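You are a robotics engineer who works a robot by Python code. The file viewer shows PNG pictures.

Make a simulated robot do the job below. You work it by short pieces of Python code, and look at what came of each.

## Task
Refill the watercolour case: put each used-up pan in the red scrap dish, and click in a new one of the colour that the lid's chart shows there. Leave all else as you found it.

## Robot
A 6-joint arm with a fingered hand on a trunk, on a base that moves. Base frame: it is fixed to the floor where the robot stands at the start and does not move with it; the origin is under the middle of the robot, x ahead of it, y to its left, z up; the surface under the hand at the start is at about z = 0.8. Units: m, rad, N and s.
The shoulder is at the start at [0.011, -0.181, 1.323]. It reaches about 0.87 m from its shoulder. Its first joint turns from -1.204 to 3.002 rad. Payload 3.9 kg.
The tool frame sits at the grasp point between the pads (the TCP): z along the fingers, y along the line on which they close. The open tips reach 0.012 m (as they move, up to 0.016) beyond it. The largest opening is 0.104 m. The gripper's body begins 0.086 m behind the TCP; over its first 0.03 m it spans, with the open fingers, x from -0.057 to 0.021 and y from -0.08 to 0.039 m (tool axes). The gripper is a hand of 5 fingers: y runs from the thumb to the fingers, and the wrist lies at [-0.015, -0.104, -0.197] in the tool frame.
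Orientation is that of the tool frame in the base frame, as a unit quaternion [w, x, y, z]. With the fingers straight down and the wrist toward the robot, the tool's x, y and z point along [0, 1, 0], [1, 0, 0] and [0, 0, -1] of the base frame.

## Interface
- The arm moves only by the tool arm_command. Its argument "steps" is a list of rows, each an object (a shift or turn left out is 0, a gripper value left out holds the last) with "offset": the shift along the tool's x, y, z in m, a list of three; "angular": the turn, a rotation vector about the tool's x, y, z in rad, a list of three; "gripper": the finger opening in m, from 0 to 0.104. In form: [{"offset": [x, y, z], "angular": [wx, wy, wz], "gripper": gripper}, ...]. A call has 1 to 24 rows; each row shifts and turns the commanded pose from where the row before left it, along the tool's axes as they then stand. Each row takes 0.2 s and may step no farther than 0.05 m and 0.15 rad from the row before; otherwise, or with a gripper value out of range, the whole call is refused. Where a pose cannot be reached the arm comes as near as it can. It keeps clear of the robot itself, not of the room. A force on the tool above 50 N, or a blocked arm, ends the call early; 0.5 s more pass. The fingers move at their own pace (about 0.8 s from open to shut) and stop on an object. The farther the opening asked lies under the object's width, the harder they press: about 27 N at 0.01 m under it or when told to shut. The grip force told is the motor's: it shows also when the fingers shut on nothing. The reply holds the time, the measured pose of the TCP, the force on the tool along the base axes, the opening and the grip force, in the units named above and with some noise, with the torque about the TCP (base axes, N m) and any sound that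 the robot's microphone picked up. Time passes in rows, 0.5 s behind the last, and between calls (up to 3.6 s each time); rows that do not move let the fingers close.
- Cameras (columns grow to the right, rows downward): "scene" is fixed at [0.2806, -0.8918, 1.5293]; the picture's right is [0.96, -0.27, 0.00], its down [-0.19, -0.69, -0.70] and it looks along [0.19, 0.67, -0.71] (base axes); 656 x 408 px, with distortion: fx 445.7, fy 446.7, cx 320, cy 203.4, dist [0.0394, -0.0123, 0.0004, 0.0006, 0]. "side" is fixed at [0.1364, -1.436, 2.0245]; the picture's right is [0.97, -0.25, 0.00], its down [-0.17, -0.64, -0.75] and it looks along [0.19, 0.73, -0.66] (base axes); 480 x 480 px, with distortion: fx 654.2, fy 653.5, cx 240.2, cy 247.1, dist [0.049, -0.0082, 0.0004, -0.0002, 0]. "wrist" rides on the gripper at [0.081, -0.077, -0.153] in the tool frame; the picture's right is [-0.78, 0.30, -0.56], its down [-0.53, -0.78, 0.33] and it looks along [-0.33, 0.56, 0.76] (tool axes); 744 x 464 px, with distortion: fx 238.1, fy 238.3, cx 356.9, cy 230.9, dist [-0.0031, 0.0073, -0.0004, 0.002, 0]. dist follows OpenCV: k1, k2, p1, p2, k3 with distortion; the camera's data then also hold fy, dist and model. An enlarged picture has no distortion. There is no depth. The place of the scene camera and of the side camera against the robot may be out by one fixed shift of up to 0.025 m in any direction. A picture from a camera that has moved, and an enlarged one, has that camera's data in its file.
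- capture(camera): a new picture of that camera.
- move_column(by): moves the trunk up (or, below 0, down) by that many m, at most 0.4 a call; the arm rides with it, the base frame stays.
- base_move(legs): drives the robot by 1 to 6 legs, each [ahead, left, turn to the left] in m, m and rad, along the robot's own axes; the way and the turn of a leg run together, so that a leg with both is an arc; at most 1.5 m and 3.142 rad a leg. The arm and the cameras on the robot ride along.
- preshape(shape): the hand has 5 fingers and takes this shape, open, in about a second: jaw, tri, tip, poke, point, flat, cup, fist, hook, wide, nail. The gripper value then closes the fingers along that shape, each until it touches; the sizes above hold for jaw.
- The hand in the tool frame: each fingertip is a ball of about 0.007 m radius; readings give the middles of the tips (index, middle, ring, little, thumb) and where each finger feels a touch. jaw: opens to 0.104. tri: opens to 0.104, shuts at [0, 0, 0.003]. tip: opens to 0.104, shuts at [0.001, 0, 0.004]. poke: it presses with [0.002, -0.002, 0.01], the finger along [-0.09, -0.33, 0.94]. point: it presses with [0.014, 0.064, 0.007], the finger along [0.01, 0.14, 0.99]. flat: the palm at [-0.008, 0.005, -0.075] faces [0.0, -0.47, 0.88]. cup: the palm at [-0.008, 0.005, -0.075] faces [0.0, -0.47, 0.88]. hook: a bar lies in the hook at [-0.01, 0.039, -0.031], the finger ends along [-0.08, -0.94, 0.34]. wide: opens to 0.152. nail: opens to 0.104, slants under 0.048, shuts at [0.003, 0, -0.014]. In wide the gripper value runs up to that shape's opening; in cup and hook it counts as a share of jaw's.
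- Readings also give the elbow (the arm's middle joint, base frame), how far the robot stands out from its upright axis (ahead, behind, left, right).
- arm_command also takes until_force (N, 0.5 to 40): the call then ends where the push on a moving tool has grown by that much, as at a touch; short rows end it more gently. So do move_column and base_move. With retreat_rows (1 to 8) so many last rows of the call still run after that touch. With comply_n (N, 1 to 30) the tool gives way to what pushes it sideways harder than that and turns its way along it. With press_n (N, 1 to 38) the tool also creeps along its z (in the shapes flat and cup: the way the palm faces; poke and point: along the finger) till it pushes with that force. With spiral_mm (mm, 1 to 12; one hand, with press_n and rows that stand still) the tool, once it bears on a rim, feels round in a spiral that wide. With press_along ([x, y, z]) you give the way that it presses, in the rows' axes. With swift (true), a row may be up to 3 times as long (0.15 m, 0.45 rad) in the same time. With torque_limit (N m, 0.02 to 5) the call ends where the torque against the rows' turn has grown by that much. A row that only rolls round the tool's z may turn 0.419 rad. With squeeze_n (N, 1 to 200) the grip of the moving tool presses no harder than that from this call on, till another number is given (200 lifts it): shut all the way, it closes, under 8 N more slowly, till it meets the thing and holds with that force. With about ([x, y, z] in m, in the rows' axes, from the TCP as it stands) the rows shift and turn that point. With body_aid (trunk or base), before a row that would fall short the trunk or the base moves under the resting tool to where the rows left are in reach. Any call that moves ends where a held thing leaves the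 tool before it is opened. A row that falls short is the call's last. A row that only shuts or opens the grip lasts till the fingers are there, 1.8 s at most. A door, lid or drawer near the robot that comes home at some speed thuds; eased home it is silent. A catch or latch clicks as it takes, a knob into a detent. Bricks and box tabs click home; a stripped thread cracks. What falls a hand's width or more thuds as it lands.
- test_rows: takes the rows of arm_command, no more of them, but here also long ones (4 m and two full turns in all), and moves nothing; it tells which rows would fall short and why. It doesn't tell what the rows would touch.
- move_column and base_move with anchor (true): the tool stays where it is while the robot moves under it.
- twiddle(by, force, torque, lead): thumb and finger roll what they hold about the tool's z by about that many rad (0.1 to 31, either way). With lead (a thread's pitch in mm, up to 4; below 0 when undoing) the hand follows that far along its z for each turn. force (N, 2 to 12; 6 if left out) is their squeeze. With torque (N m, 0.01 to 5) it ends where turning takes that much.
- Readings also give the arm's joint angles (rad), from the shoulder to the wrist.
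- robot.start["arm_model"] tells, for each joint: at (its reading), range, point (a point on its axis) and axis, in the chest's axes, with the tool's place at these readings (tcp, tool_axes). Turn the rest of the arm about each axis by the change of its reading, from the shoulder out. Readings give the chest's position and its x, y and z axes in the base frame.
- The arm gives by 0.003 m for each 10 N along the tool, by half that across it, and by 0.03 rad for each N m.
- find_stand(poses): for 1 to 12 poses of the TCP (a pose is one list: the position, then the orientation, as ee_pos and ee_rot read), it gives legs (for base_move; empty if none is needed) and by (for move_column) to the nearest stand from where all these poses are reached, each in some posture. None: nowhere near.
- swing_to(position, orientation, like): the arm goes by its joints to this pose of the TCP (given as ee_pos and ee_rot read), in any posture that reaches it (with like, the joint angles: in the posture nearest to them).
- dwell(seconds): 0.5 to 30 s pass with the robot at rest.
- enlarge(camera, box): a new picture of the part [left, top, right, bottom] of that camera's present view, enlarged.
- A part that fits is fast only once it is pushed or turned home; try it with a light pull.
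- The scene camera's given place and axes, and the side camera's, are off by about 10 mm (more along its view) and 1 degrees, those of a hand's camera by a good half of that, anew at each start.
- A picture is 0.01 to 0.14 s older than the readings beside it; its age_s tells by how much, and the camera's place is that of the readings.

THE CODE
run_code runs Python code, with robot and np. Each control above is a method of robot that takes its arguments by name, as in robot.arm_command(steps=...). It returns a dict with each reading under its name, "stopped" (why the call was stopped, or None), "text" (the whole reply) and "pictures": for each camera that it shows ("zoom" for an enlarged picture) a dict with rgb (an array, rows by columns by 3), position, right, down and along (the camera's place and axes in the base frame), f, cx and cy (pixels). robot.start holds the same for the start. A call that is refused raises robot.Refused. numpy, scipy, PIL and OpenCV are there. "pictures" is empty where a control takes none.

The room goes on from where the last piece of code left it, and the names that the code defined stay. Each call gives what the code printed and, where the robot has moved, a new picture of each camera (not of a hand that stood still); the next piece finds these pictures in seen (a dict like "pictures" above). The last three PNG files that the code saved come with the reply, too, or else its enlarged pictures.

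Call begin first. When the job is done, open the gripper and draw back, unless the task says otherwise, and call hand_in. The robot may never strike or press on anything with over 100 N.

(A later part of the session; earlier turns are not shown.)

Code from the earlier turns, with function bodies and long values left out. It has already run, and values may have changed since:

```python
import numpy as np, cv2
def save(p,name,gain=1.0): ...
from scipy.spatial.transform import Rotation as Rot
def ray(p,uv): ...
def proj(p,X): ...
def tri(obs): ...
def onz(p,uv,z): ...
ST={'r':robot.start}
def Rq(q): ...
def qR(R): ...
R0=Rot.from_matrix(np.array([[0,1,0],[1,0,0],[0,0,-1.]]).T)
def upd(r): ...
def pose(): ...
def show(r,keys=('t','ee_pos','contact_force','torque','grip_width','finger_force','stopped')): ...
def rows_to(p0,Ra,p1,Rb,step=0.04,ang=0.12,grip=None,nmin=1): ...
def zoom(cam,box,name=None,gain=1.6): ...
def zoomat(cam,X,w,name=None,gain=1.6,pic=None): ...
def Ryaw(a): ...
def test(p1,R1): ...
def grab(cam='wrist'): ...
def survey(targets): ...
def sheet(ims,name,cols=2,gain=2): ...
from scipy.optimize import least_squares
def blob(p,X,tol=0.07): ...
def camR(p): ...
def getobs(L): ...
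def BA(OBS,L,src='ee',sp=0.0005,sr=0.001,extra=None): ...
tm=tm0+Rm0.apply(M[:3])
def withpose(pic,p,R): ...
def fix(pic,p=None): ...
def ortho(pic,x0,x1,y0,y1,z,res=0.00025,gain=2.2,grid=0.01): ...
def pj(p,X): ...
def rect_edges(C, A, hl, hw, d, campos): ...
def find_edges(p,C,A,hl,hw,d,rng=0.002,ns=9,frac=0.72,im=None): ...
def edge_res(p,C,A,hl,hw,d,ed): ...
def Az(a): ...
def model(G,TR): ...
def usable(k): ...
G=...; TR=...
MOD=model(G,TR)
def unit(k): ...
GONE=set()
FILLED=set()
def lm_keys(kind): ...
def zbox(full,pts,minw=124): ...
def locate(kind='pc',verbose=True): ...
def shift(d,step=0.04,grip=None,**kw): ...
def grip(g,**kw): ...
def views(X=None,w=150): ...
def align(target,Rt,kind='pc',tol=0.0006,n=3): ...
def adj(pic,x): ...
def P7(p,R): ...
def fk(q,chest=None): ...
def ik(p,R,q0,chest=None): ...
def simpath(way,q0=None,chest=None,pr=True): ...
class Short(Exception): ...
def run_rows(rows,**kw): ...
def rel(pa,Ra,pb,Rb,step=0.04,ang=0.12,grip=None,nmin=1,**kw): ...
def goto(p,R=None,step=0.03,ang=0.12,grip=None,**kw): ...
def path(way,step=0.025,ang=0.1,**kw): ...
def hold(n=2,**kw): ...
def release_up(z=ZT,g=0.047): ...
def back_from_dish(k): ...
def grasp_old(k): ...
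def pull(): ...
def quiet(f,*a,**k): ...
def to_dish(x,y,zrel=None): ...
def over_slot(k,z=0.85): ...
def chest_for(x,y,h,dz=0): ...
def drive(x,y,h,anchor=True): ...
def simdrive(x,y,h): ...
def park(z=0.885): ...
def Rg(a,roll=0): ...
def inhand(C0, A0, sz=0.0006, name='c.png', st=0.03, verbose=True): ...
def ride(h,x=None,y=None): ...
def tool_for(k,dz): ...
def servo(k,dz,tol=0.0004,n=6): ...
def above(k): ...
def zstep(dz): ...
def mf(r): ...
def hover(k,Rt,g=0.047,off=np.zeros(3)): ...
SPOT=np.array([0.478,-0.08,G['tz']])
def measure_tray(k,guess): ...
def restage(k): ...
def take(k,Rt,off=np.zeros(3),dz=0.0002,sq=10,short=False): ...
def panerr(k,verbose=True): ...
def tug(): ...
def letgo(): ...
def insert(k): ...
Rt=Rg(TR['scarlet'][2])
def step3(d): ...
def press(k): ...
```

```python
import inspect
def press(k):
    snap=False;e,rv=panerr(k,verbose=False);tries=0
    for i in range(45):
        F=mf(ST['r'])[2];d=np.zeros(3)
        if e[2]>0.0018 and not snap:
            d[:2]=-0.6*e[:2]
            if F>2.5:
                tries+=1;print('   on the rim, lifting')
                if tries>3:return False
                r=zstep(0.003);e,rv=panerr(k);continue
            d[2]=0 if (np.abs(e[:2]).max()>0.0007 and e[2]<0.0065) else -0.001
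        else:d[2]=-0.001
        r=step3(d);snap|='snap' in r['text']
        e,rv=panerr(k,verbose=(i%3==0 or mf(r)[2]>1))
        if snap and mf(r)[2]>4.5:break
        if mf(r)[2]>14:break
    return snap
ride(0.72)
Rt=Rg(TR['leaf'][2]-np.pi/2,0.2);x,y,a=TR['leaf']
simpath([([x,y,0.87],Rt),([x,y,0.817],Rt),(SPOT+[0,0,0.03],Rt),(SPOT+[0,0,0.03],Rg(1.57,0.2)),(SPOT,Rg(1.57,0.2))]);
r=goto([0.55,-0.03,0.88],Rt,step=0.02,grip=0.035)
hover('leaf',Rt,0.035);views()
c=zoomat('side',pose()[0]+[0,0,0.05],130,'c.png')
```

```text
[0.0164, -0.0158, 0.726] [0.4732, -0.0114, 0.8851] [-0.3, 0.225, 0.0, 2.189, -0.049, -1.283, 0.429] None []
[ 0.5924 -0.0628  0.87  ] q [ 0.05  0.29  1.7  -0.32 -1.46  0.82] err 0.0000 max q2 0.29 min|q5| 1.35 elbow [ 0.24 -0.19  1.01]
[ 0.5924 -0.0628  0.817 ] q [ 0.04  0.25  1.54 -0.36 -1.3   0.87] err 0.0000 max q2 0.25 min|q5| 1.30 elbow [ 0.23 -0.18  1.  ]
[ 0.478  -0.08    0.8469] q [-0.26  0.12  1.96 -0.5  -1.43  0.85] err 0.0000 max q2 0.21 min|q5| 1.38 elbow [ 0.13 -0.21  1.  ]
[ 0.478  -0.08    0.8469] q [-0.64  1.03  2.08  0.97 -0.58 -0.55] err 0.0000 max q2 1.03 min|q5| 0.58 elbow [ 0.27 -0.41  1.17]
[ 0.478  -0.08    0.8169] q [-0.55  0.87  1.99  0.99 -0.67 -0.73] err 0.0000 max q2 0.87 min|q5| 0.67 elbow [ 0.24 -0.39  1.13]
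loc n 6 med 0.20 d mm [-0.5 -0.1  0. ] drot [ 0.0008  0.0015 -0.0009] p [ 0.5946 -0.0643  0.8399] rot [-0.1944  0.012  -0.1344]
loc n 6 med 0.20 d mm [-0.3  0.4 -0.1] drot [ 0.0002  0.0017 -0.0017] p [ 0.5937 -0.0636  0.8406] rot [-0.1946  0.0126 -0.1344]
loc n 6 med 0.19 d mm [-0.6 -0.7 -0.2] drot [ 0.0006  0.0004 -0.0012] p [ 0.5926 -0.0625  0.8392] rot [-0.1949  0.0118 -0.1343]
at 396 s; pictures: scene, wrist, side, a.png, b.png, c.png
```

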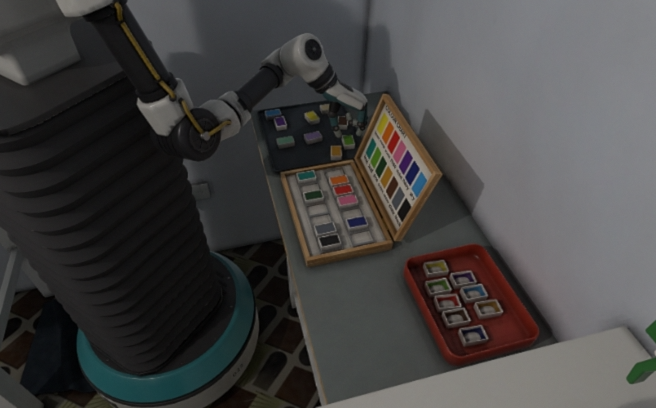

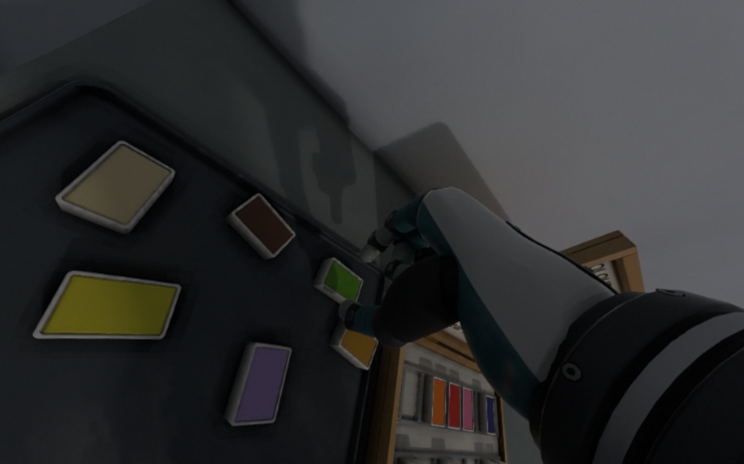

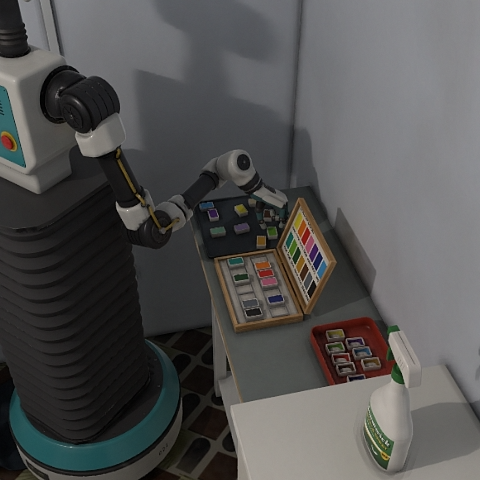

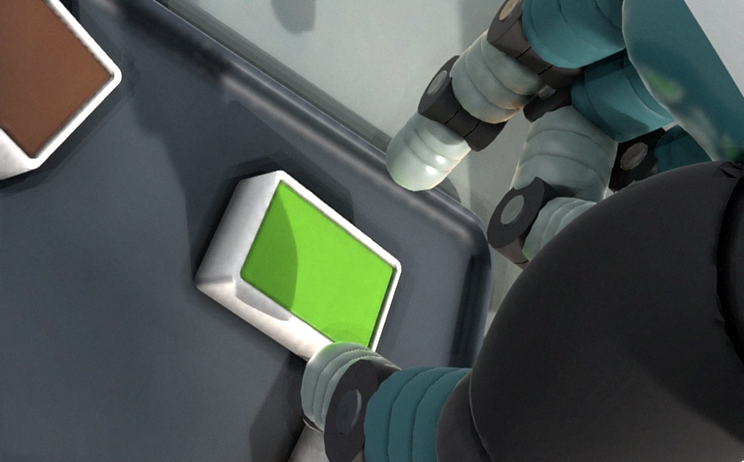

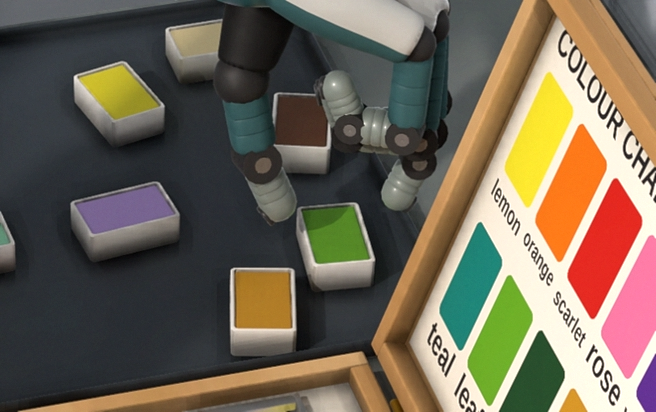

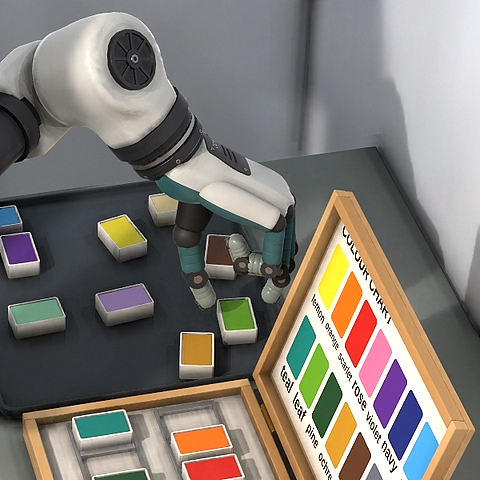

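```python
take('leaf',Rt,short=True)
restage('leaf')
Rt=Rg(TR['leaf'][2]);hover('leaf',Rt);take('leaf',Rt,dz=0.001)
ride(0.33);insert('leaf')
a=zoom('scene',[250,90,410,270],'a.png',1.5)
```

```text
{'ee_pos': [0.5904, -0.064, 0.8179], 'contact_force': [-0.5, 0.1, 1.0], 'grip_width': 0.0351}
loc n 5 med 0.23 d mm [ 0.5  1.1 -1.4] drot [ 0.0008  0.0019 -0.0003] p [ 0.5909 -0.0629  0.8165] rot [-0.1962  0.0118 -0.134 ]
   before closing [ 0.3  1.5 -0.4]
{'ee_pos': [0.5903, -0.0639, 0.8177], 'contact_force': [0.1, -0.2, 0.0], 'grip_width': 0.0237, 'finger_force': 10.1}
    [[-0.0001, 0.013, 0.0035], None, None, None, [-0.0003, -0.0124, 0.0025]]
inhand n [19 17 15 19] C mm [ 0.1  1.  -0.5] dC [-0.1  1.3 -0.1] drot [-0.0073 -0.0159 -0.0146] med 0.12
{'ee_pos': [0.5919, -0.0651, 0.8298], 'contact_force': [-0.4, 0.7, 0.3], 'grip_width': 0.0238, 'finger_force': 10.6}
inhand n [19 17 15 19] C mm [ 0.4  1.  -0.5] dC [ 0.2  0.1 -0.1] drot [0.0025 0.0021 0.0139] med 0.13
   set-down yaw [-0.1457 -0.141   1.5675]
   STOP stopped in row 6: the force on the tool changed by as much as was asked; the commanded pose now lies on the row's line, as far along as the tool got
{'ee_pos': [0.4786, -0.0826, 0.8165], 'contact_force': [-0.1, -0.8, 2.3], 'grip_width': 0.0231}
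   measured leaf [ 0.4793 -0.083   0.0017] n [15 11 15 14] med 0.13
loc n 8 med 0.22 d mm [-0.9 -1.6  0.5] drot [ 0.0011  0.0001 -0.0027] p [ 0.4793 -0.083   0.8383] rot [-0.0023 -0.0006  0.0028]
loc n 8 med 0.24 d mm [-1.2 -0.4 -0.9] drot [ 0.0017 -0.0007 -0.0018] p [ 0.4809 -0.0827  0.84  ] rot [-0.0012 -0.0013  0.0033]
loc n 8 med 0.21 d mm [-0.4  0.4 -0.5] drot [ 0.0007  0.     -0.0009] p [ 0.4803 -0.0835  0.8399] rot [-0.0021 -0.0005  0.0033]
{'ee_pos': [0.4779, -0.0834, 0.8178], 'contact_force': [0.2, 0.6, 0.4], 'grip_width': 0.0472}
loc n 8 med 0.25 d mm [0.  0.5 0.4] drot [ 0.0009  0.0004 -0.0017] p [ 0.4779 -0.0829  0.8182] rot [-0.0017  0.0001  0.0032]
   before closing [-0.   1.4  1.3]
{'ee_pos': [0.4782, -0.0834, 0.8179], 'contact_force': [0.8, -0.3, 0.5], 'grip_width': 0.0369, 'finger_force': 9.9}
    [[-0.0003, 0.0194, 0.0029], None, None, None, [0.0003, -0.02, 0.004]]
inhand n [19 18 19 19] C mm [-0.2  1.1  1.4] dC [-0.2  1.4  0.1] drot [ 0.0027 -0.0079  0.0133] med 0.26
{'ee_pos': [0.4783, -0.0826, 0.8297], 'contact_force': [0.1, 0.0, 0.5], 'grip_width': 0.0369, 'finger_force': 10.1}
inhand n [19 18 19 19] C mm [-0.2  1.1  1.4] dC [-0. -0.  0.] drot [-0.0013 -0.001   0.0001] med 0.30
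[0.0126, -0.0171, 0.321] [0.4381, -0.191, 0.8864] [-0.295, 0.229, 0.0, 2.189, -0.047, -1.29, 0.433] None []
   pan-slot mm [-0.99 -2.65 20.04] rot [-0.004  0.005  0.001] inhand [-0.4  1.2  1.4] n 12 F [0.  0.4 1.2]
   pan-slot mm [-0.81  0.46  8.03] rot [-0.004  0.007  0.001] inhand [-0.5  1.3  1.5] n 10 F [ 0.1  0.  -0.5]
   pan-slot mm [ 0.44 -0.08  7.44] rot [-0.004  0.006  0.001] inhand [-0.5  1.3  1.5] n 10 F [1.  0.2 0.1]
   pan-slot mm [-0.2   1.1   8.63] rot [-0.004  0.007  0.   ] inhand [-0.5  1.3  1.5] n 10 F [ 0.5  0.4 -0.4]
   pan-slot mm [-0.23  0.11  8.46] rot [-0.004  0.006  0.001] inhand [-0.5  1.3  1.4] n 10 F [-0.1  0.6 -0.5]
   aligned True
   pan-slot mm [-0.01 -0.66  6.56] rot [-0.006  0.005  0.02 ] inhand [-0.9  1.3  1.4] n 10 F [ 0.02  0.14 -0.3 ]
   pan-slot mm [0.56 0.44 3.12] rot [-0.005  0.006  0.006] inhand [-0.6  1.3  1.4] n 8 F [0.  0.2 0. ]
   pan-slot mm [0.13 0.08 0.5 ] rot [-0.003  0.006  0.004] inhand [-0.6  1.3  1.4] n 8 F [-0.21 -0.17 -0.46]
    heard: snap
   pan-slot mm [ 0.32 -0.26 -0.64] rot [-0.01   0.     0.002] inhand [-0.9  1.9  1.3] n 8 F [ 1.88 -0.95  2.2 ]
   pan-slot mm [ 0.38 -0.32 -0.79] rot [-0.011 -0.003  0.003] inhand [-0.8  2.   1.2] n 8 F [2.24 0.08 3.88]
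   pan-slot mm [ 0.4  -0.35 -0.83] rot [-0.012 -0.004  0.004] inhand [-1.1  2.   1. ] n 8 F [ 1.4  -0.5   5.94]
   tug [4.7, 3.0, 2.4, 3.0, 1.3, 0.8, 0.6, -0.7, -1.1, -1.5]
   pan-slot mm [ 0.27 -0.15 -0.41] rot [-0.008  0.006  0.001] inhand [-0.3  2.   1.5] n 8 F [ 0.78  2.14 -1.47]
   F before release [1.06 0.12 2.68]
at 464 s; pictures: scene, wrist, side, c.png, a.png
```

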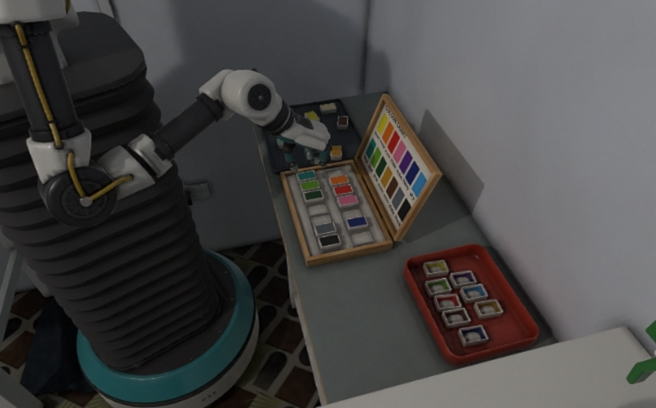

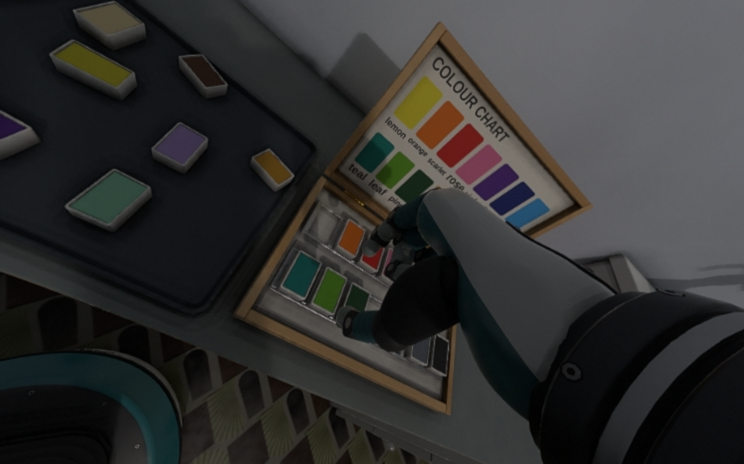

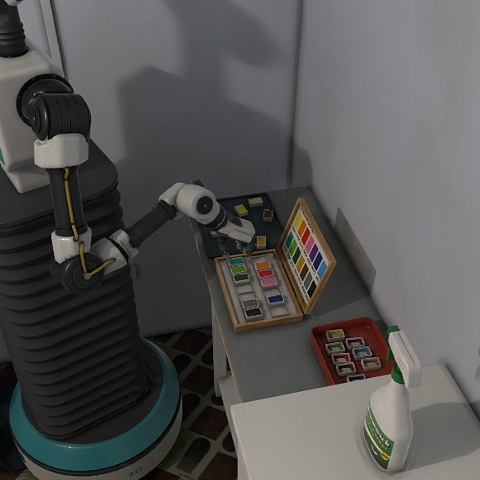

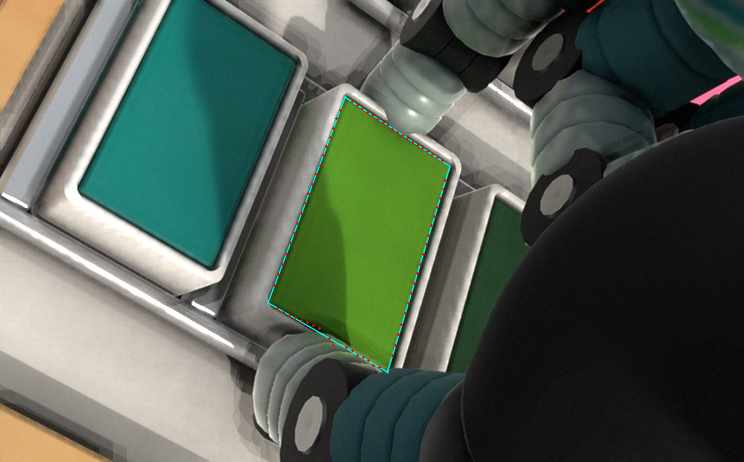

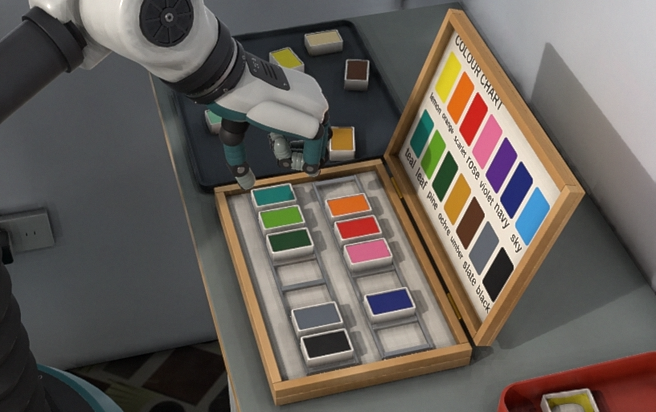

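```python
ride(0.72)
Rt=Rg(TR['ochre'][2]-np.pi/2,0.3);x,y,a=TR['ochre']
simpath([([x,y,0.87],Rt),([x,y,0.817],Rt),(SPOT+[0,0,0.03],Rt),(SPOT+[0,0,0.03],Rg(1.57,0.3)),(SPOT,Rg(1.57,0.3))]);
r=goto([0.53,-0.07,0.88],Rt,step=0.02,grip=0.035)
hover('ochre',Rt,0.035);views()
c=zoomat('side',pose()[0]+[0,0,0.05],110,'c.png')
print(test(SPOT+[0,0,0.033],Rt).split('\n')[0])
```

```text
[0.0167, -0.0176, 0.73] [0.4713, -0.0137, 0.8853] [-0.316, 0.237, 0.0, 2.196, -0.044, -1.276, 0.45] None []
[ 0.5509 -0.095   0.87  ] q [-0.02  0.26  1.76 -0.44 -1.61  0.89] err 0.0000 max q2 0.26 min|q5| 1.39 elbow [ 0.21 -0.19  1.  ]
[ 0.5509 -0.095   0.817 ] q [-0.03  0.22  1.61 -0.47 -1.46  0.96] err 0.0000 max q2 0.22 min|q5| 1.46 elbow [ 0.2  -0.19  1.  ]
[ 0.478  -0.08    0.8469] q [-0.16  0.06  1.85 -0.63 -1.56  0.89] err 0.0000 max q2 0.15 min|q5| 1.52 elbow [ 0.14 -0.18  0.99]
[ 0.478  -0.08    0.8469] q [-0.68  0.97  2.1   0.76 -0.54 -0.5 ] err 0.0000 max q2 0.97 min|q5| 0.54 elbow [ 0.25 -0.41  1.16]
[ 0.478  -0.08    0.8169] q [-0.59  0.82  2.02  0.83 -0.61 -0.7 ] err 0.0000 max q2 0.82 min|q5| 0.61 elbow [ 0.23 -0.39  1.12]
loc n 4 med 0.25 d mm [ 0.1  0.9 -1. ] drot [ 0.0004  0.0008 -0.0003] p [ 0.5517 -0.0944  0.8387] rot [-0.2943  0.0455 -0.2851]
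loc n 4 med 0.20 d mm [0.1 0.7 0.5] drot [ 0.0005  0.0013 -0.0018] p [ 0.5524 -0.0951  0.8402] rot [-0.2943  0.0442 -0.2856]
every row is in reach
at 471 s; pictures: scene, wrist, side, a.png, b.png, c.png
```

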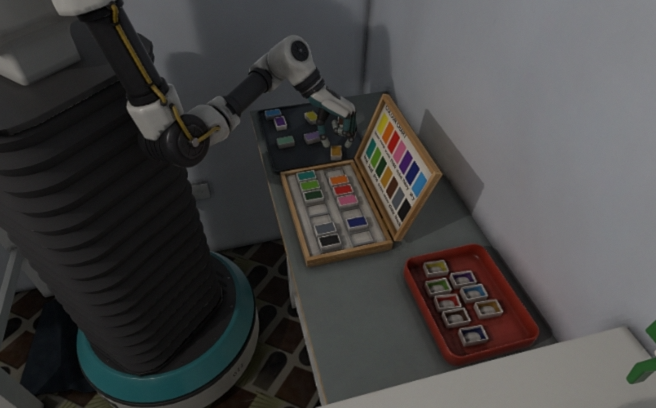

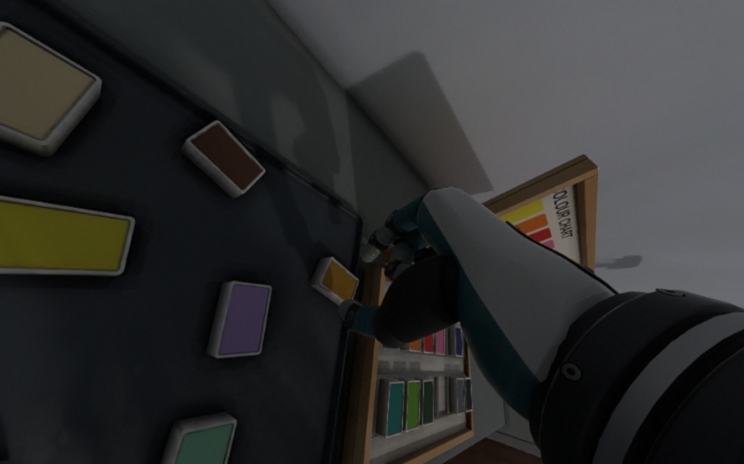

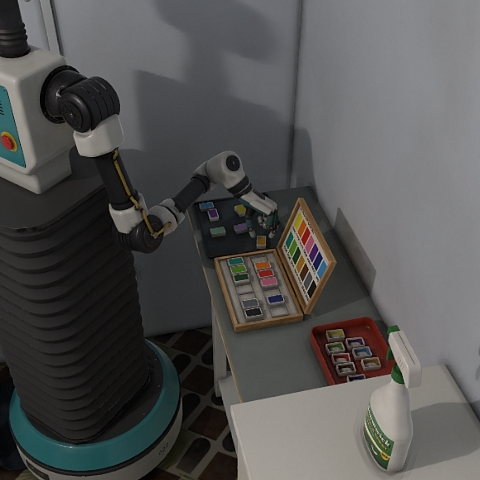

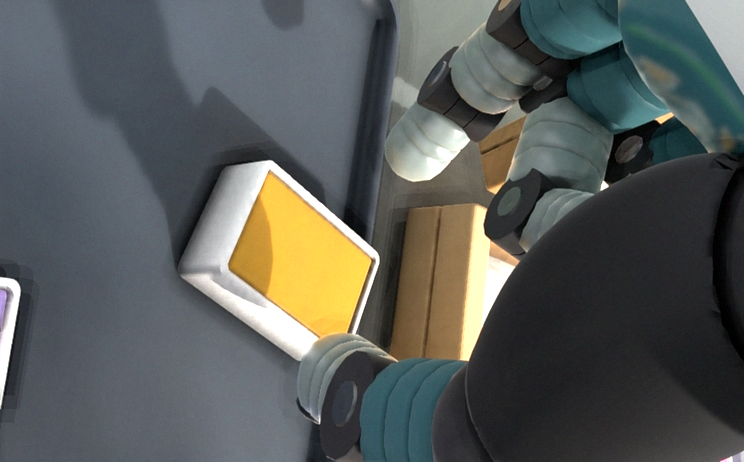

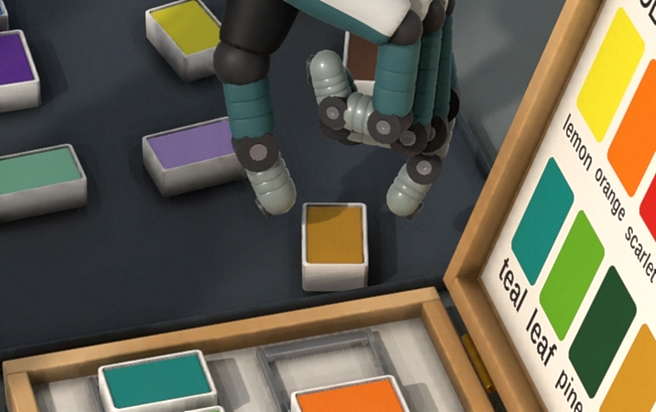

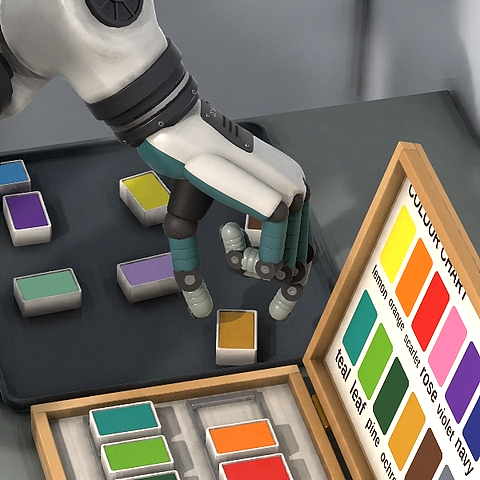

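```python
take('ochre',Rt,short=True)
restage('ochre')
Rt=Rg(TR['ochre'][2]);hover('ochre',Rt);take('ochre',Rt,dz=0.001)
ride(0.25);insert('ochre')
a=zoom('scene',[250,90,410,270],'a.png',1.5)
```

```text
{'ee_pos': [0.55, -0.0957, 0.818], 'contact_force': [0.2, 0.3, -0.2], 'grip_width': 0.0356}
loc n 4 med 0.18 d mm [ 0.4  0.2 -0.8] drot [ 0.     -0.0006 -0.0018] p [ 0.5504 -0.0955  0.8172] rot [-0.2923  0.0449 -0.2846]
   before closing [0.6 0.4 0.2]
{'ee_pos': [0.5502, -0.0962, 0.818], 'contact_force': [-0.8, -0.7, 0.2], 'grip_width': 0.0213, 'finger_force': 10.3}
    [[-0.0008, 0.0125, 0.0036], None, None, None, [0.0007, -0.0125, 0.0027]]
inhand n [19 17 15 19] C mm [1.1 0.7 0.3] dC [0.5 1.  0.1] drot [ 0.0114 -0.0125 -0.0035] med 0.15
{'ee_pos': [0.551, -0.0949, 0.8305], 'contact_force': [1.0, 0.1, -1.2], 'grip_width': 0.0213, 'finger_force': 10.1}
inhand n [19 17 16 19] C mm [1.1 0.8 0.3] dC [-0.   0.   0.1] drot [ 0.001  -0.0078  0.0008] med 0.14
   set-down yaw [-0.2076 -0.2232  1.5581]
   STOP stopped in row 6: the force on the tool changed by as much as was asked; the commanded pose now lies on the row's line, as far along as the tool got
{'ee_pos': [0.481, -0.0783, 0.8183], 'contact_force': [1.0, 0.0, 1.2], 'grip_width': 0.021}
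   measured ochre [ 0.4794 -0.0779  0.012 ] n [15 15 15 15] med 0.27
loc n 8 med 0.26 d mm [-0.3  0.2 -0.4] drot [ 0.0001 -0.0002  0.0003] p [ 0.4785 -0.0794  0.8378] rot [-0.0005  0.0028  0.0148]
loc n 8 med 0.25 d mm [ 0.3  0.6 -0.5] drot [ 0.0015 -0.0004 -0.0007] p [ 0.4796 -0.0776  0.84  ] rot [0.0001 0.0017 0.0145]
{'ee_pos': [0.4792, -0.0774, 0.8176], 'contact_force': [0.9, -0.5, -0.3], 'grip_width': 0.0462}
loc n 8 med 0.25 d mm [-0.  -0.5  0.2] drot [ 0.0021 -0.0006 -0.0014] p [ 0.4792 -0.0779  0.8178] rot [-0.      0.0031  0.0146]
   before closing [0.  0.2 0.9]
{'ee_pos': [0.4793, -0.0774, 0.8179], 'contact_force': [-0.5, 0.2, 0.1], 'grip_width': 0.0325, 'finger_force': 10.0}
    [[-0.0001, 0.0185, 0.0033], None, None, None, [-0.0006, -0.0214, 0.0032]]
inhand n [19 19 19 19] C mm [ 0.3 -0.5  1. ] dC [ 0.3 -0.2  0.1] drot [-0.0045 -0.0063 -0.0173] med 0.29
{'ee_pos': [0.4804, -0.0792, 0.8311], 'contact_force': [-0.3, -0.2, -0.3], 'grip_width': 0.0333, 'finger_force': 10.0}
inhand n [19 19 19 19] C mm [0.5 0.  1. ] dC [ 0.2  0.5 -0. ] drot [0.0112 0.0038 0.0132] med 0.23
[0.014, -0.0161, 0.26] [0.4272, -0.221, 0.8842] [-0.302, 0.234, 0.0, 2.183, -0.047, -1.272, 0.44] None []
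   pan-slot mm [ 0.34 -0.04 19.28] rot [ 0.002  0.006 -0.005] inhand [0.4 0.1 1.1] n 17 F [-0.1 -0.2  0. ]
   pan-slot mm [-0.41  1.66  7.09] rot [ 0.005  0.009 -0.022] inhand [0.7 0.1 1.1] n 13 F [-0.4  0.3  0. ]
   pan-slot mm [-0.43  0.31  7.84] rot [-0.004  0.003 -0.006] inhand [0.7 0.1 1.1] n 14 F [ 0.4  0.  -0.1]
   pan-slot mm [ 0.61 -0.02  7.66] rot [-0.004  0.002 -0.005] inhand [0.8 0.1 1.1] n 14 F [-1.   0.  -0.3]
   pan-slot mm [-0.42 -1.    7.22] rot [-0.004  0.002 -0.004] inhand [0.8 0.1 1.1] n 14 F [ 0.1  0.2 -0.5]
   pan-slot mm [-0.17 -0.55  8.37] rot [-0.006  0.002  0.007] inhand [0.5 0.1 1. ] n 14 F [-1.4 -0.8  0.4]
   pan-slot mm [ 0.12 -0.46  8.28] rot [ 0.002 -0.002  0.014] inhand [0.4 0.  1. ] n 14 F [-1.   0.1  0. ]
   aligned False
   pan-slot mm [ 0.32 -0.22  8.29] rot [ 0.002 -0.002  0.013] inhand [0.4 0.  1. ] n 14 F [-0.08  0.68 -0.5 ]
   pan-slot mm [-0.31  0.65  4.96] rot [ 0.002 -0.002  0.014] inhand [0.4 0.  1. ] n 13 F [ 0.31  0.12 -0.23]
   pan-slot mm [-0.68 -0.46  2.6 ] rot [ 0.016 -0.002  0.016] inhand [0.2 0.3 1. ] n 13 F [ 0.88 -0.1   0.72]
   pan-slot mm [ 0.34  0.17 -0.11] rot [-0.008  0.002 -0.001] inhand [0.7 0.1 1. ] n 13 F [-0.13 -0.09  0.99]
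    heard: snap
   pan-slot mm [ 0.07 -0.28 -0.32] rot [-0.012  0.001 -0.001] inhand [0.4 0.1 0.9] n 13 F [-1.08 -0.35  4.11]
   pan-slot mm [ 0.07 -0.29 -0.33] rot [-0.012  0.001 -0.001] inhand [0.3 0.1 0.9] n 13 F [-1.61 -0.29  4.04]
   pan-slot mm [ 0.27 -0.4  -0.65] rot [-0.014 -0.001  0.   ] inhand [0.2 0.2 0.9] n 11 F [-1.57 -0.82  5.93]
   tug [4.8, 3.0, 1.0, 1.3, 0.9, -0.9, -2.0]
   pan-slot mm [-0.1  -0.03  0.07] rot [-0.009  0.006 -0.001] inhand [-0.1  0.3  1.1] n 13 F [ 0.92 -2.14 -1.96]
   F before release [0.21 1.33 1.74]
at 533 s; pictures: scene, wrist, side, c.png, a.png
```

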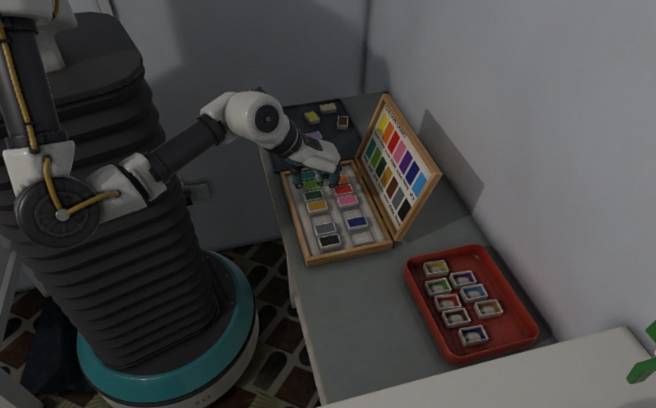

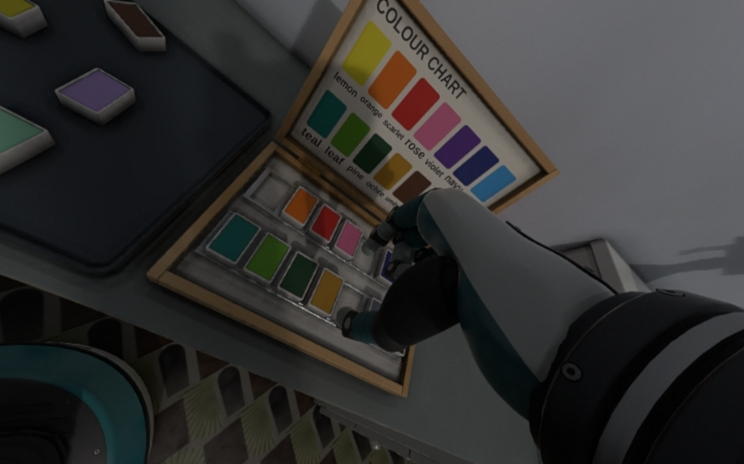

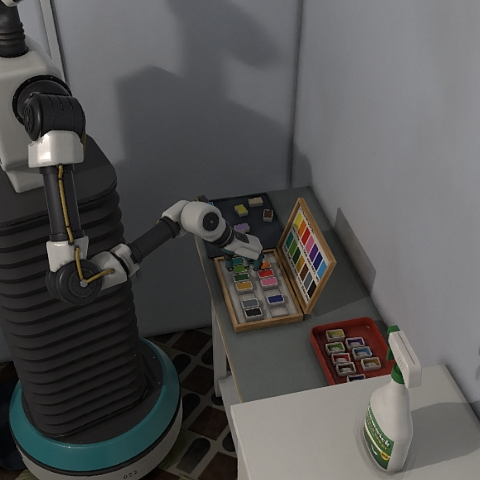

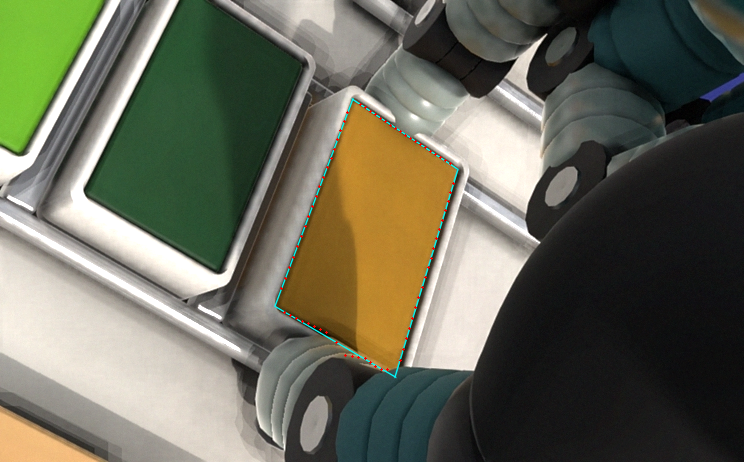

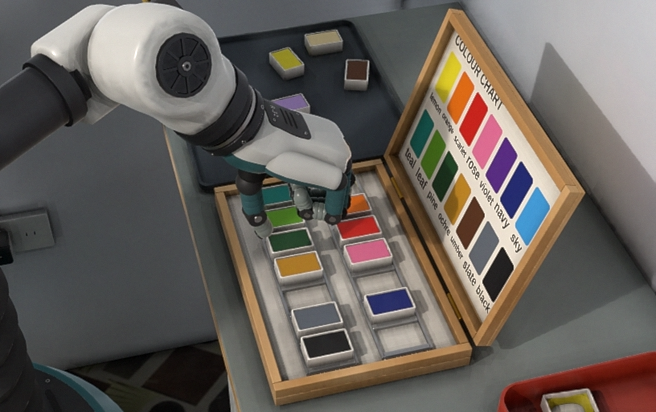

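```python
ride(0.68)
Rt=Rg(TR['umber'][2],0.3);x,y,a=TR['umber']
simpath([([0.51,0.02,0.88],Rt),([x,y,0.87],Rt),([x,y,0.817],Rt)]);
print('wrist',np.array([x,y,0.817])+Rt.apply([-0.015,-0.104,-0.197]))
r=goto([0.51,0.02,0.88],Rt,step=0.02,grip=0.047)
hover('umber',Rt);views()
c=zoomat('side',pose()[0]+[-0.03,-0.05,0.1],150,'c.png')
```

```text
[0.0133, -0.0151, 0.676] [0.4698, -0.0331, 0.8857] [-0.295, 0.206, 0.0, 2.192, -0.058, -1.292, 0.422] None []
[0.51 0.02 0.88] q [-0.13  0.26  2.06  0.3  -1.2  -0.52] err 0.0000 max q2 0.26 min|q5| 1.20 elbow [ 0.18 -0.23  1.  ]
[0.6034 0.017  0.87  ] q [ 0.08  0.39  1.75  0.47 -1.12 -0.58] err 0.0000 max q2 0.39 min|q5| 1.12 elbow [ 0.25 -0.22  1.02]
[0.6034 0.017  0.817 ] q [ 0.08  0.33  1.6   0.46 -0.98 -0.66] err 0.0000 max q2 0.33 min|q5| 0.98 elbow [ 0.24 -0.2   1.01]
wrist [ 0.526  -0.0651  1.0096]
loc n 6 med 0.24 d mm [ 0.5  0.9 -1. ] drot [-0.0017  0.0004 -0.0006] p [0.603  0.0173 0.84  ] rot [-0.267  -0.1807  1.2015]
loc n 6 med 0.28 d mm [0.5 0.8 0.2] drot [-0.0013 -0.0012 -0.0009] p [0.6043 0.018  0.8399] rot [-0.2589 -0.1877  1.2084]
at 542 s; pictures: scene, wrist, side, a.png, b.png, c.png
```

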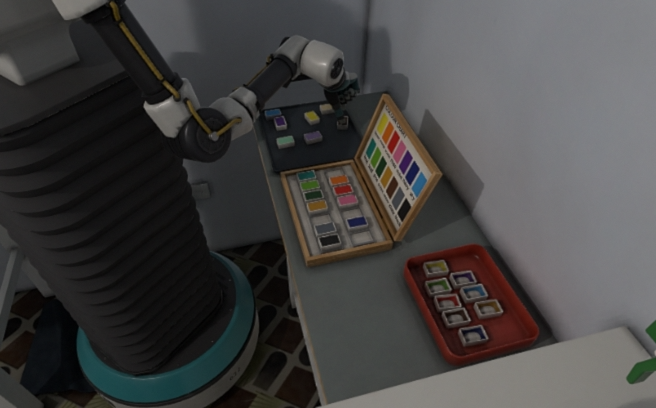

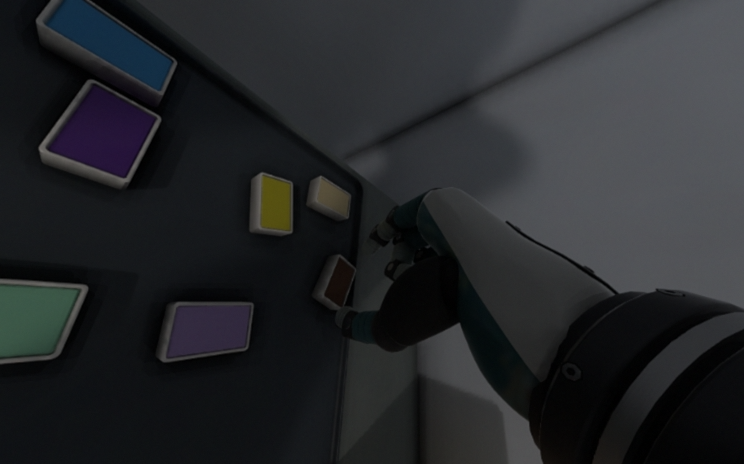

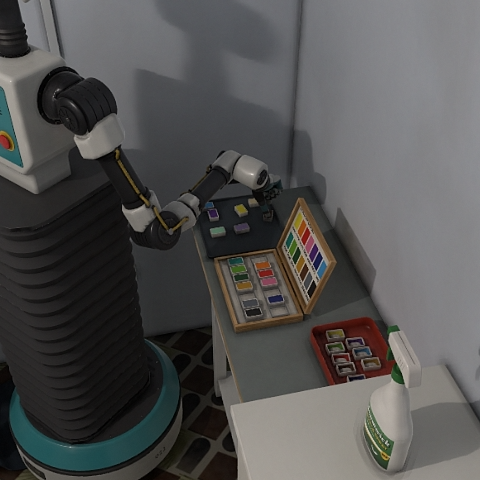

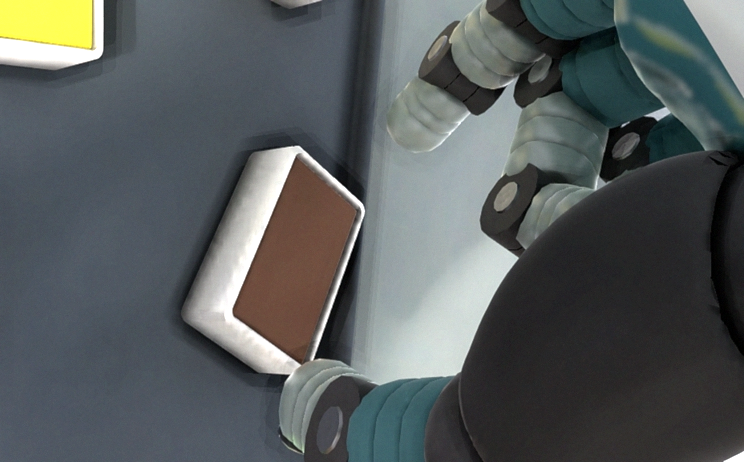

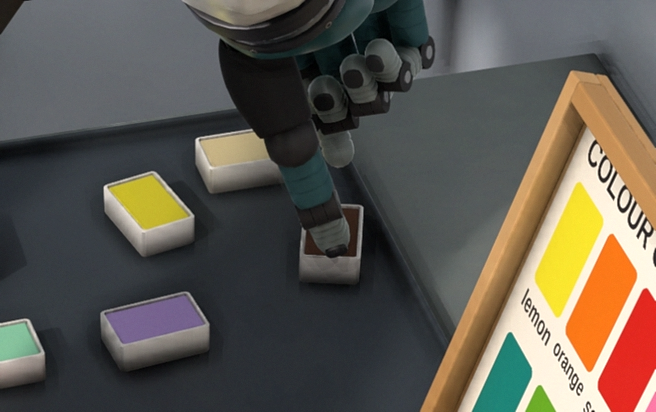

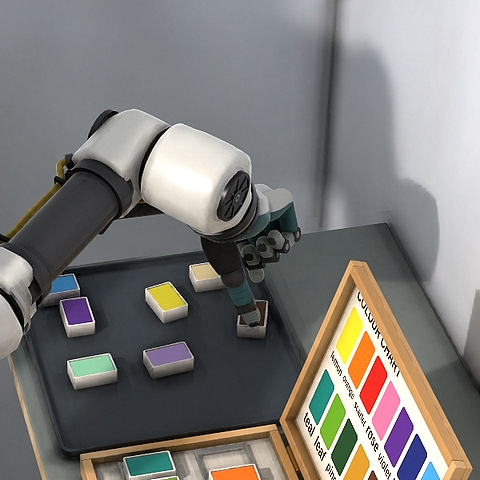

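```python
def ride(h,x=None,y=None):
    P,a=park();p,R=pose();ro=ST.get('roll',0)
    P=P+Rot.from_rotvec([0,0,a]).apply([0,-0.19*ro,0])
    if p[2]<0.88: goto([p[0],p[1],0.885],R,step=0.015)
    goto(P,Rg(a,ro),step=0.025)
    x0,y0,h0=ST['r']['robot x, y, heading']
    return drive(x0 if x is None else x,y0 if y is None else y,h,anchor=False)
o=Rt.apply([0.001,0,0]);o[2]=0
take('umber',Rt,off=o,dz=0.001);ST['roll']=0.3
p,R=pose();goto([p[0],p[1],0.88],R,step=0.015);goto([0.51,0.02,0.885],R,step=0.02)
ride(0.25);insert('umber')
a=zoom('scene',[250,90,410,270],'a.png',1.5)
```

```text
{'ee_pos': [0.6023, 0.017, 0.8178], 'contact_force': [0.1, 0.3, -0.4], 'grip_width': 0.0476}
loc n 6 med 0.30 d mm [ 0.  -0.6 -0.2] drot [-0.0027  0.001  -0.0012] p [0.6023 0.0164 0.8176] rot [-0.2586 -0.1888  1.2085]
   before closing [-0.6  0.9  0.9]
{'ee_pos': [0.6023, 0.0169, 0.8178], 'contact_force': [0.4, 0.5, -0.5], 'grip_width': 0.0346, 'finger_force': 10.5}
    [[-0.0002, 0.02, 0.0034], None, None, None, [-0.0011, -0.02, 0.0032]]
inhand n [19 19 19 19] C mm [-2.8  1.7  3.1] dC [-2.2  2.   2.2] drot [-0.0063 -0.0125 -0.0049] med 0.27
{'ee_pos': [0.6016, 0.0154, 0.8299], 'contact_force': [-0.2, 0.0, 0.0], 'grip_width': 0.0346, 'finger_force': 10.1}
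inhand n [19 19 19 19] C mm [-2.8  1.7  3.1] dC [-0.   0.   0.1] drot [ 0.0013 -0.0003 -0.0007] med 0.26
[0.0128, -0.0131, 0.238] [0.4158, -0.2809, 0.8864] [-0.297, 0.209, 0.0, 2.133, -0.293, -1.316, 0.312] None []
   pan-slot mm [-0.61  2.95 19.68] rot [-0.002  0.007 -0.008] inhand [-2.7  1.7  3.2] n 17 F [ 0.1  0.5 -0.4]
   pan-slot mm [-1.04 -1.93  8.23] rot [-0.002 -0.     0.   ] inhand [-2.7  1.7  3.2] n 17 F [-0.6  0.2 -1. ]
   pan-slot mm [ 0.77 -0.49  8.16] rot [-0.004  0.     0.002] inhand [-2.8  1.7  3.2] n 17 F [-0.2 -0.4  0.1]
   pan-slot mm [-0.09 -0.54  8.84] rot [-0.006  0.004  0.014] inhand [-3.1  1.8  3.2] n 17 F [-0.8 -0.3  0.1]
   pan-slot mm [-0.06 -0.37  7.39] rot [0.002 0.001 0.006] inhand [-3.1  1.8  3.2] n 17 F [ 0.7  0.1 -0.6]
   aligned True
   pan-slot mm [ 0.49 -0.46  6.31] rot [0.002 0.003 0.004] inhand [-3.1  1.9  3.2] n 17 F [ 0.17 -0.15 -0.26]
   pan-slot mm [-0.48  0.8   3.04] rot [0.001 0.002 0.006] inhand [-3.1  1.8  3.2] n 16 F [-0.44  0.03 -0.29]
   pan-slot mm [-0.18  0.27  1.91] rot [-0.014 -0.002 -0.01 ] inhand [-2.8  1.9  3.1] n 16 F [-0.1  -0.06  1.47]
   pan-slot mm [0.01 0.05 1.78] rot [-0.013 -0.004 -0.002] inhand [-3.2  1.9  3.1] n 16 F [-0.16  0.    2.31]
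   pan-slot mm [0.05 0.   1.72] rot [-0.013 -0.006  0.001] inhand [-3.3  1.9  3.1] n 16 F [-0.32  0.52  3.39]
   pan-slot mm [ 0.14 -0.08  1.65] rot [-0.013 -0.006  0.004] inhand [-3.6  1.9  3. ] n 16 F [-0.74  0.29  4.56]
   pan-slot mm [ 0.98 -2.1  -0.07] rot [ 0.15  -0.009  0.022] inhand [-4.4  2.   3.1] n 16 F [ 0.61 -0.38  3.11]
   pan-slot mm [ 1.27 -2.34 -0.59] rot [ 0.163 -0.011  0.032] inhand [-4.1  1.6  3.1] n 16 F [ 1.07 -1.99  4.34]
   pan-slot mm [ 1.3  -2.53 -0.76] rot [ 0.164 -0.017  0.038] inhand [-4.3  1.7  3. ] n 16 F [ 0.79 -1.96  6.27]
   pan-slot mm [ 0.89 -2.07 -0.24] rot [ 0.168 -0.016  0.032] inhand [-4.5  1.4  2.2] n 16 F [ 0.43 -1.04  8.19]
   pan-slot mm [ 0.52 -1.49  0.35] rot [ 0.171 -0.012  0.028] inhand [-4.4  1.   1.1] n 16 F [-0.13 -1.18  9.83]
   pan-slot mm [ 0.49 -1.43  0.4 ] rot [ 0.172 -0.011  0.026] inhand [-4.4  0.9  1.1] n 16 F [ 0.27 -1.5   9.86]
   pan-slot mm [ 0.23 -0.98  0.79] rot [ 0.175 -0.01   0.024] inhand [-4.2  0.7  0.1] n 16 F [-0.79 -2.35 11.69]
   pan-slot mm [ 0.1  -0.66  1.03] rot [ 0.175 -0.009  0.024] inhand [-4.6  0.5 -0.4] n 16 F [-1.39 -3.64 13.96]
   pan-slot mm [ 0.03 -0.55  1.14] rot [ 0.176 -0.008  0.023] inhand [-4.6  0.4 -0.6] n 16 F [-1.96 -3.63 14.85]
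Traceback (most recent call last):
  File "code48", line 12, in <module>
    ride(0.25);insert('umber')
               ~~~~~~^^^^^^^^^
  File "code41", line 48, in insert
    assert press(k)
           ~~~~~^^^
AssertionError
at 576 s; pictures: scene, wrist, side, c.png
```

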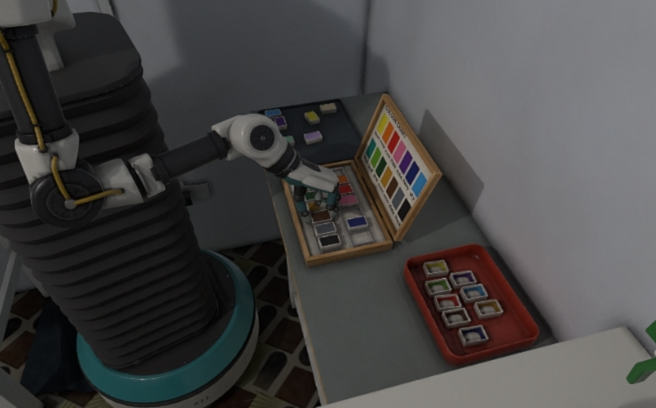

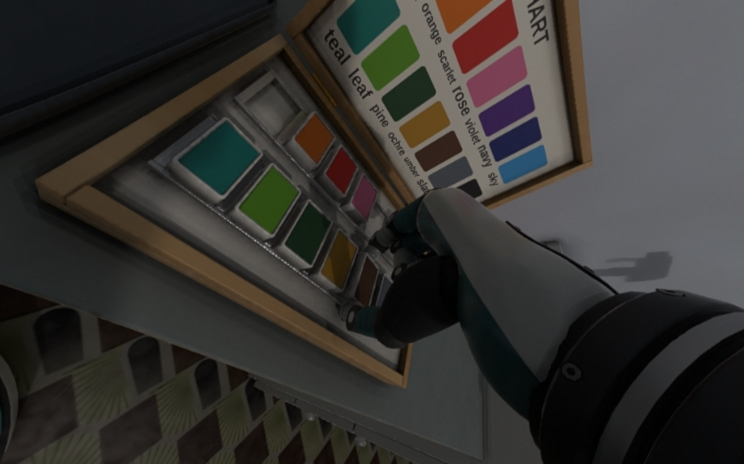

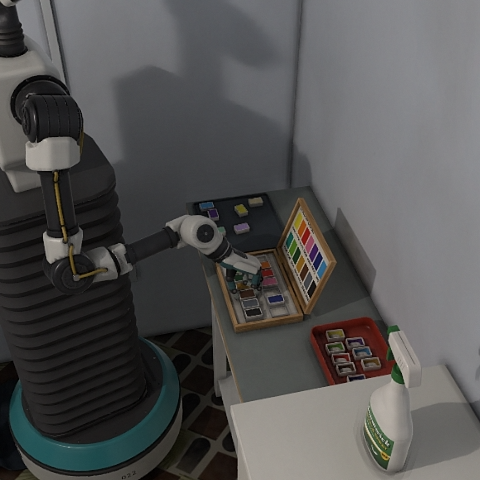

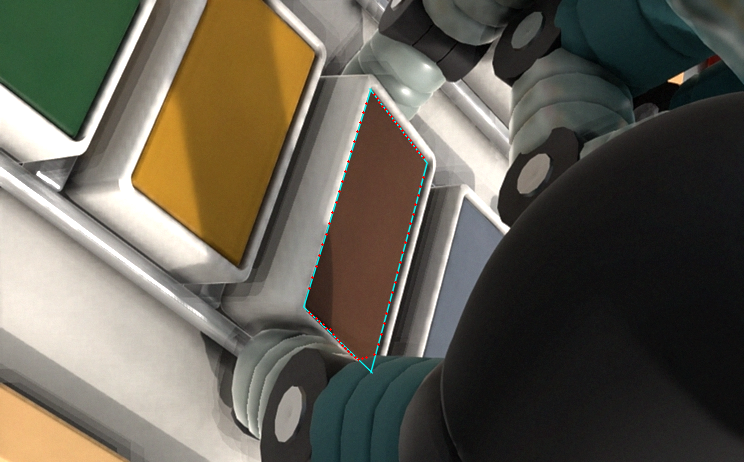

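```python
r=shift([0,0,0.006],step=0.002);show(r)
r=shift([0,0,0.016],step=0.004);show(r);print(r.get('touch'))
p,R=locate()
C,A=ST['ih'];C=C+(C-tm)*(-0.001-C[2])/(C-tm)[2]
ST['ih']=inhand(C,A,sz=0.003,st=0.1);C,A=ST['ih'];print((R*A).as_rotvec())
views(w=110)
```

```text
{'t': 576.7, 'ee_pos': [0.4539, -0.2969, 0.8298], 'contact_force': [0.2, -2.3, 5.5], 'torque': [0.04, 0.02, 0.07], 'grip_width': 0.0359, 'finger_force': 9.7, 'stopped': None}
{'t': 578.1, 'ee_pos': [0.4538, -0.2964, 0.8431], 'contact_force': [-0.5, -0.2, 0.2], 'torque': [0.03, 0.0, 0.03], 'grip_width': 0.0344, 'finger_force': 10.4, 'stopped': None}
[[0.0, 0.0184, 0.0038], None, None, None, [0.0014, -0.0201, 0.0032]]
loc n 17 med 0.18 d mm [-0.9  0.1 -0.2] drot [ 0.0012  0.0015 -0.0001] p [ 0.4529 -0.2963  0.8429] rot [-0.2796 -0.01   -0.0205]
inhand n [19 18 19 19] C mm [-3.1  1.3  2.2] dC [1.3 1.1 3.2] drot [-0.0119 -0.0341  0.0602] med 0.15
[ 0.147  -0.0333 -0.0507]
at 578 s; pictures: scene, wrist, side, c.png, a.png, b.png
```

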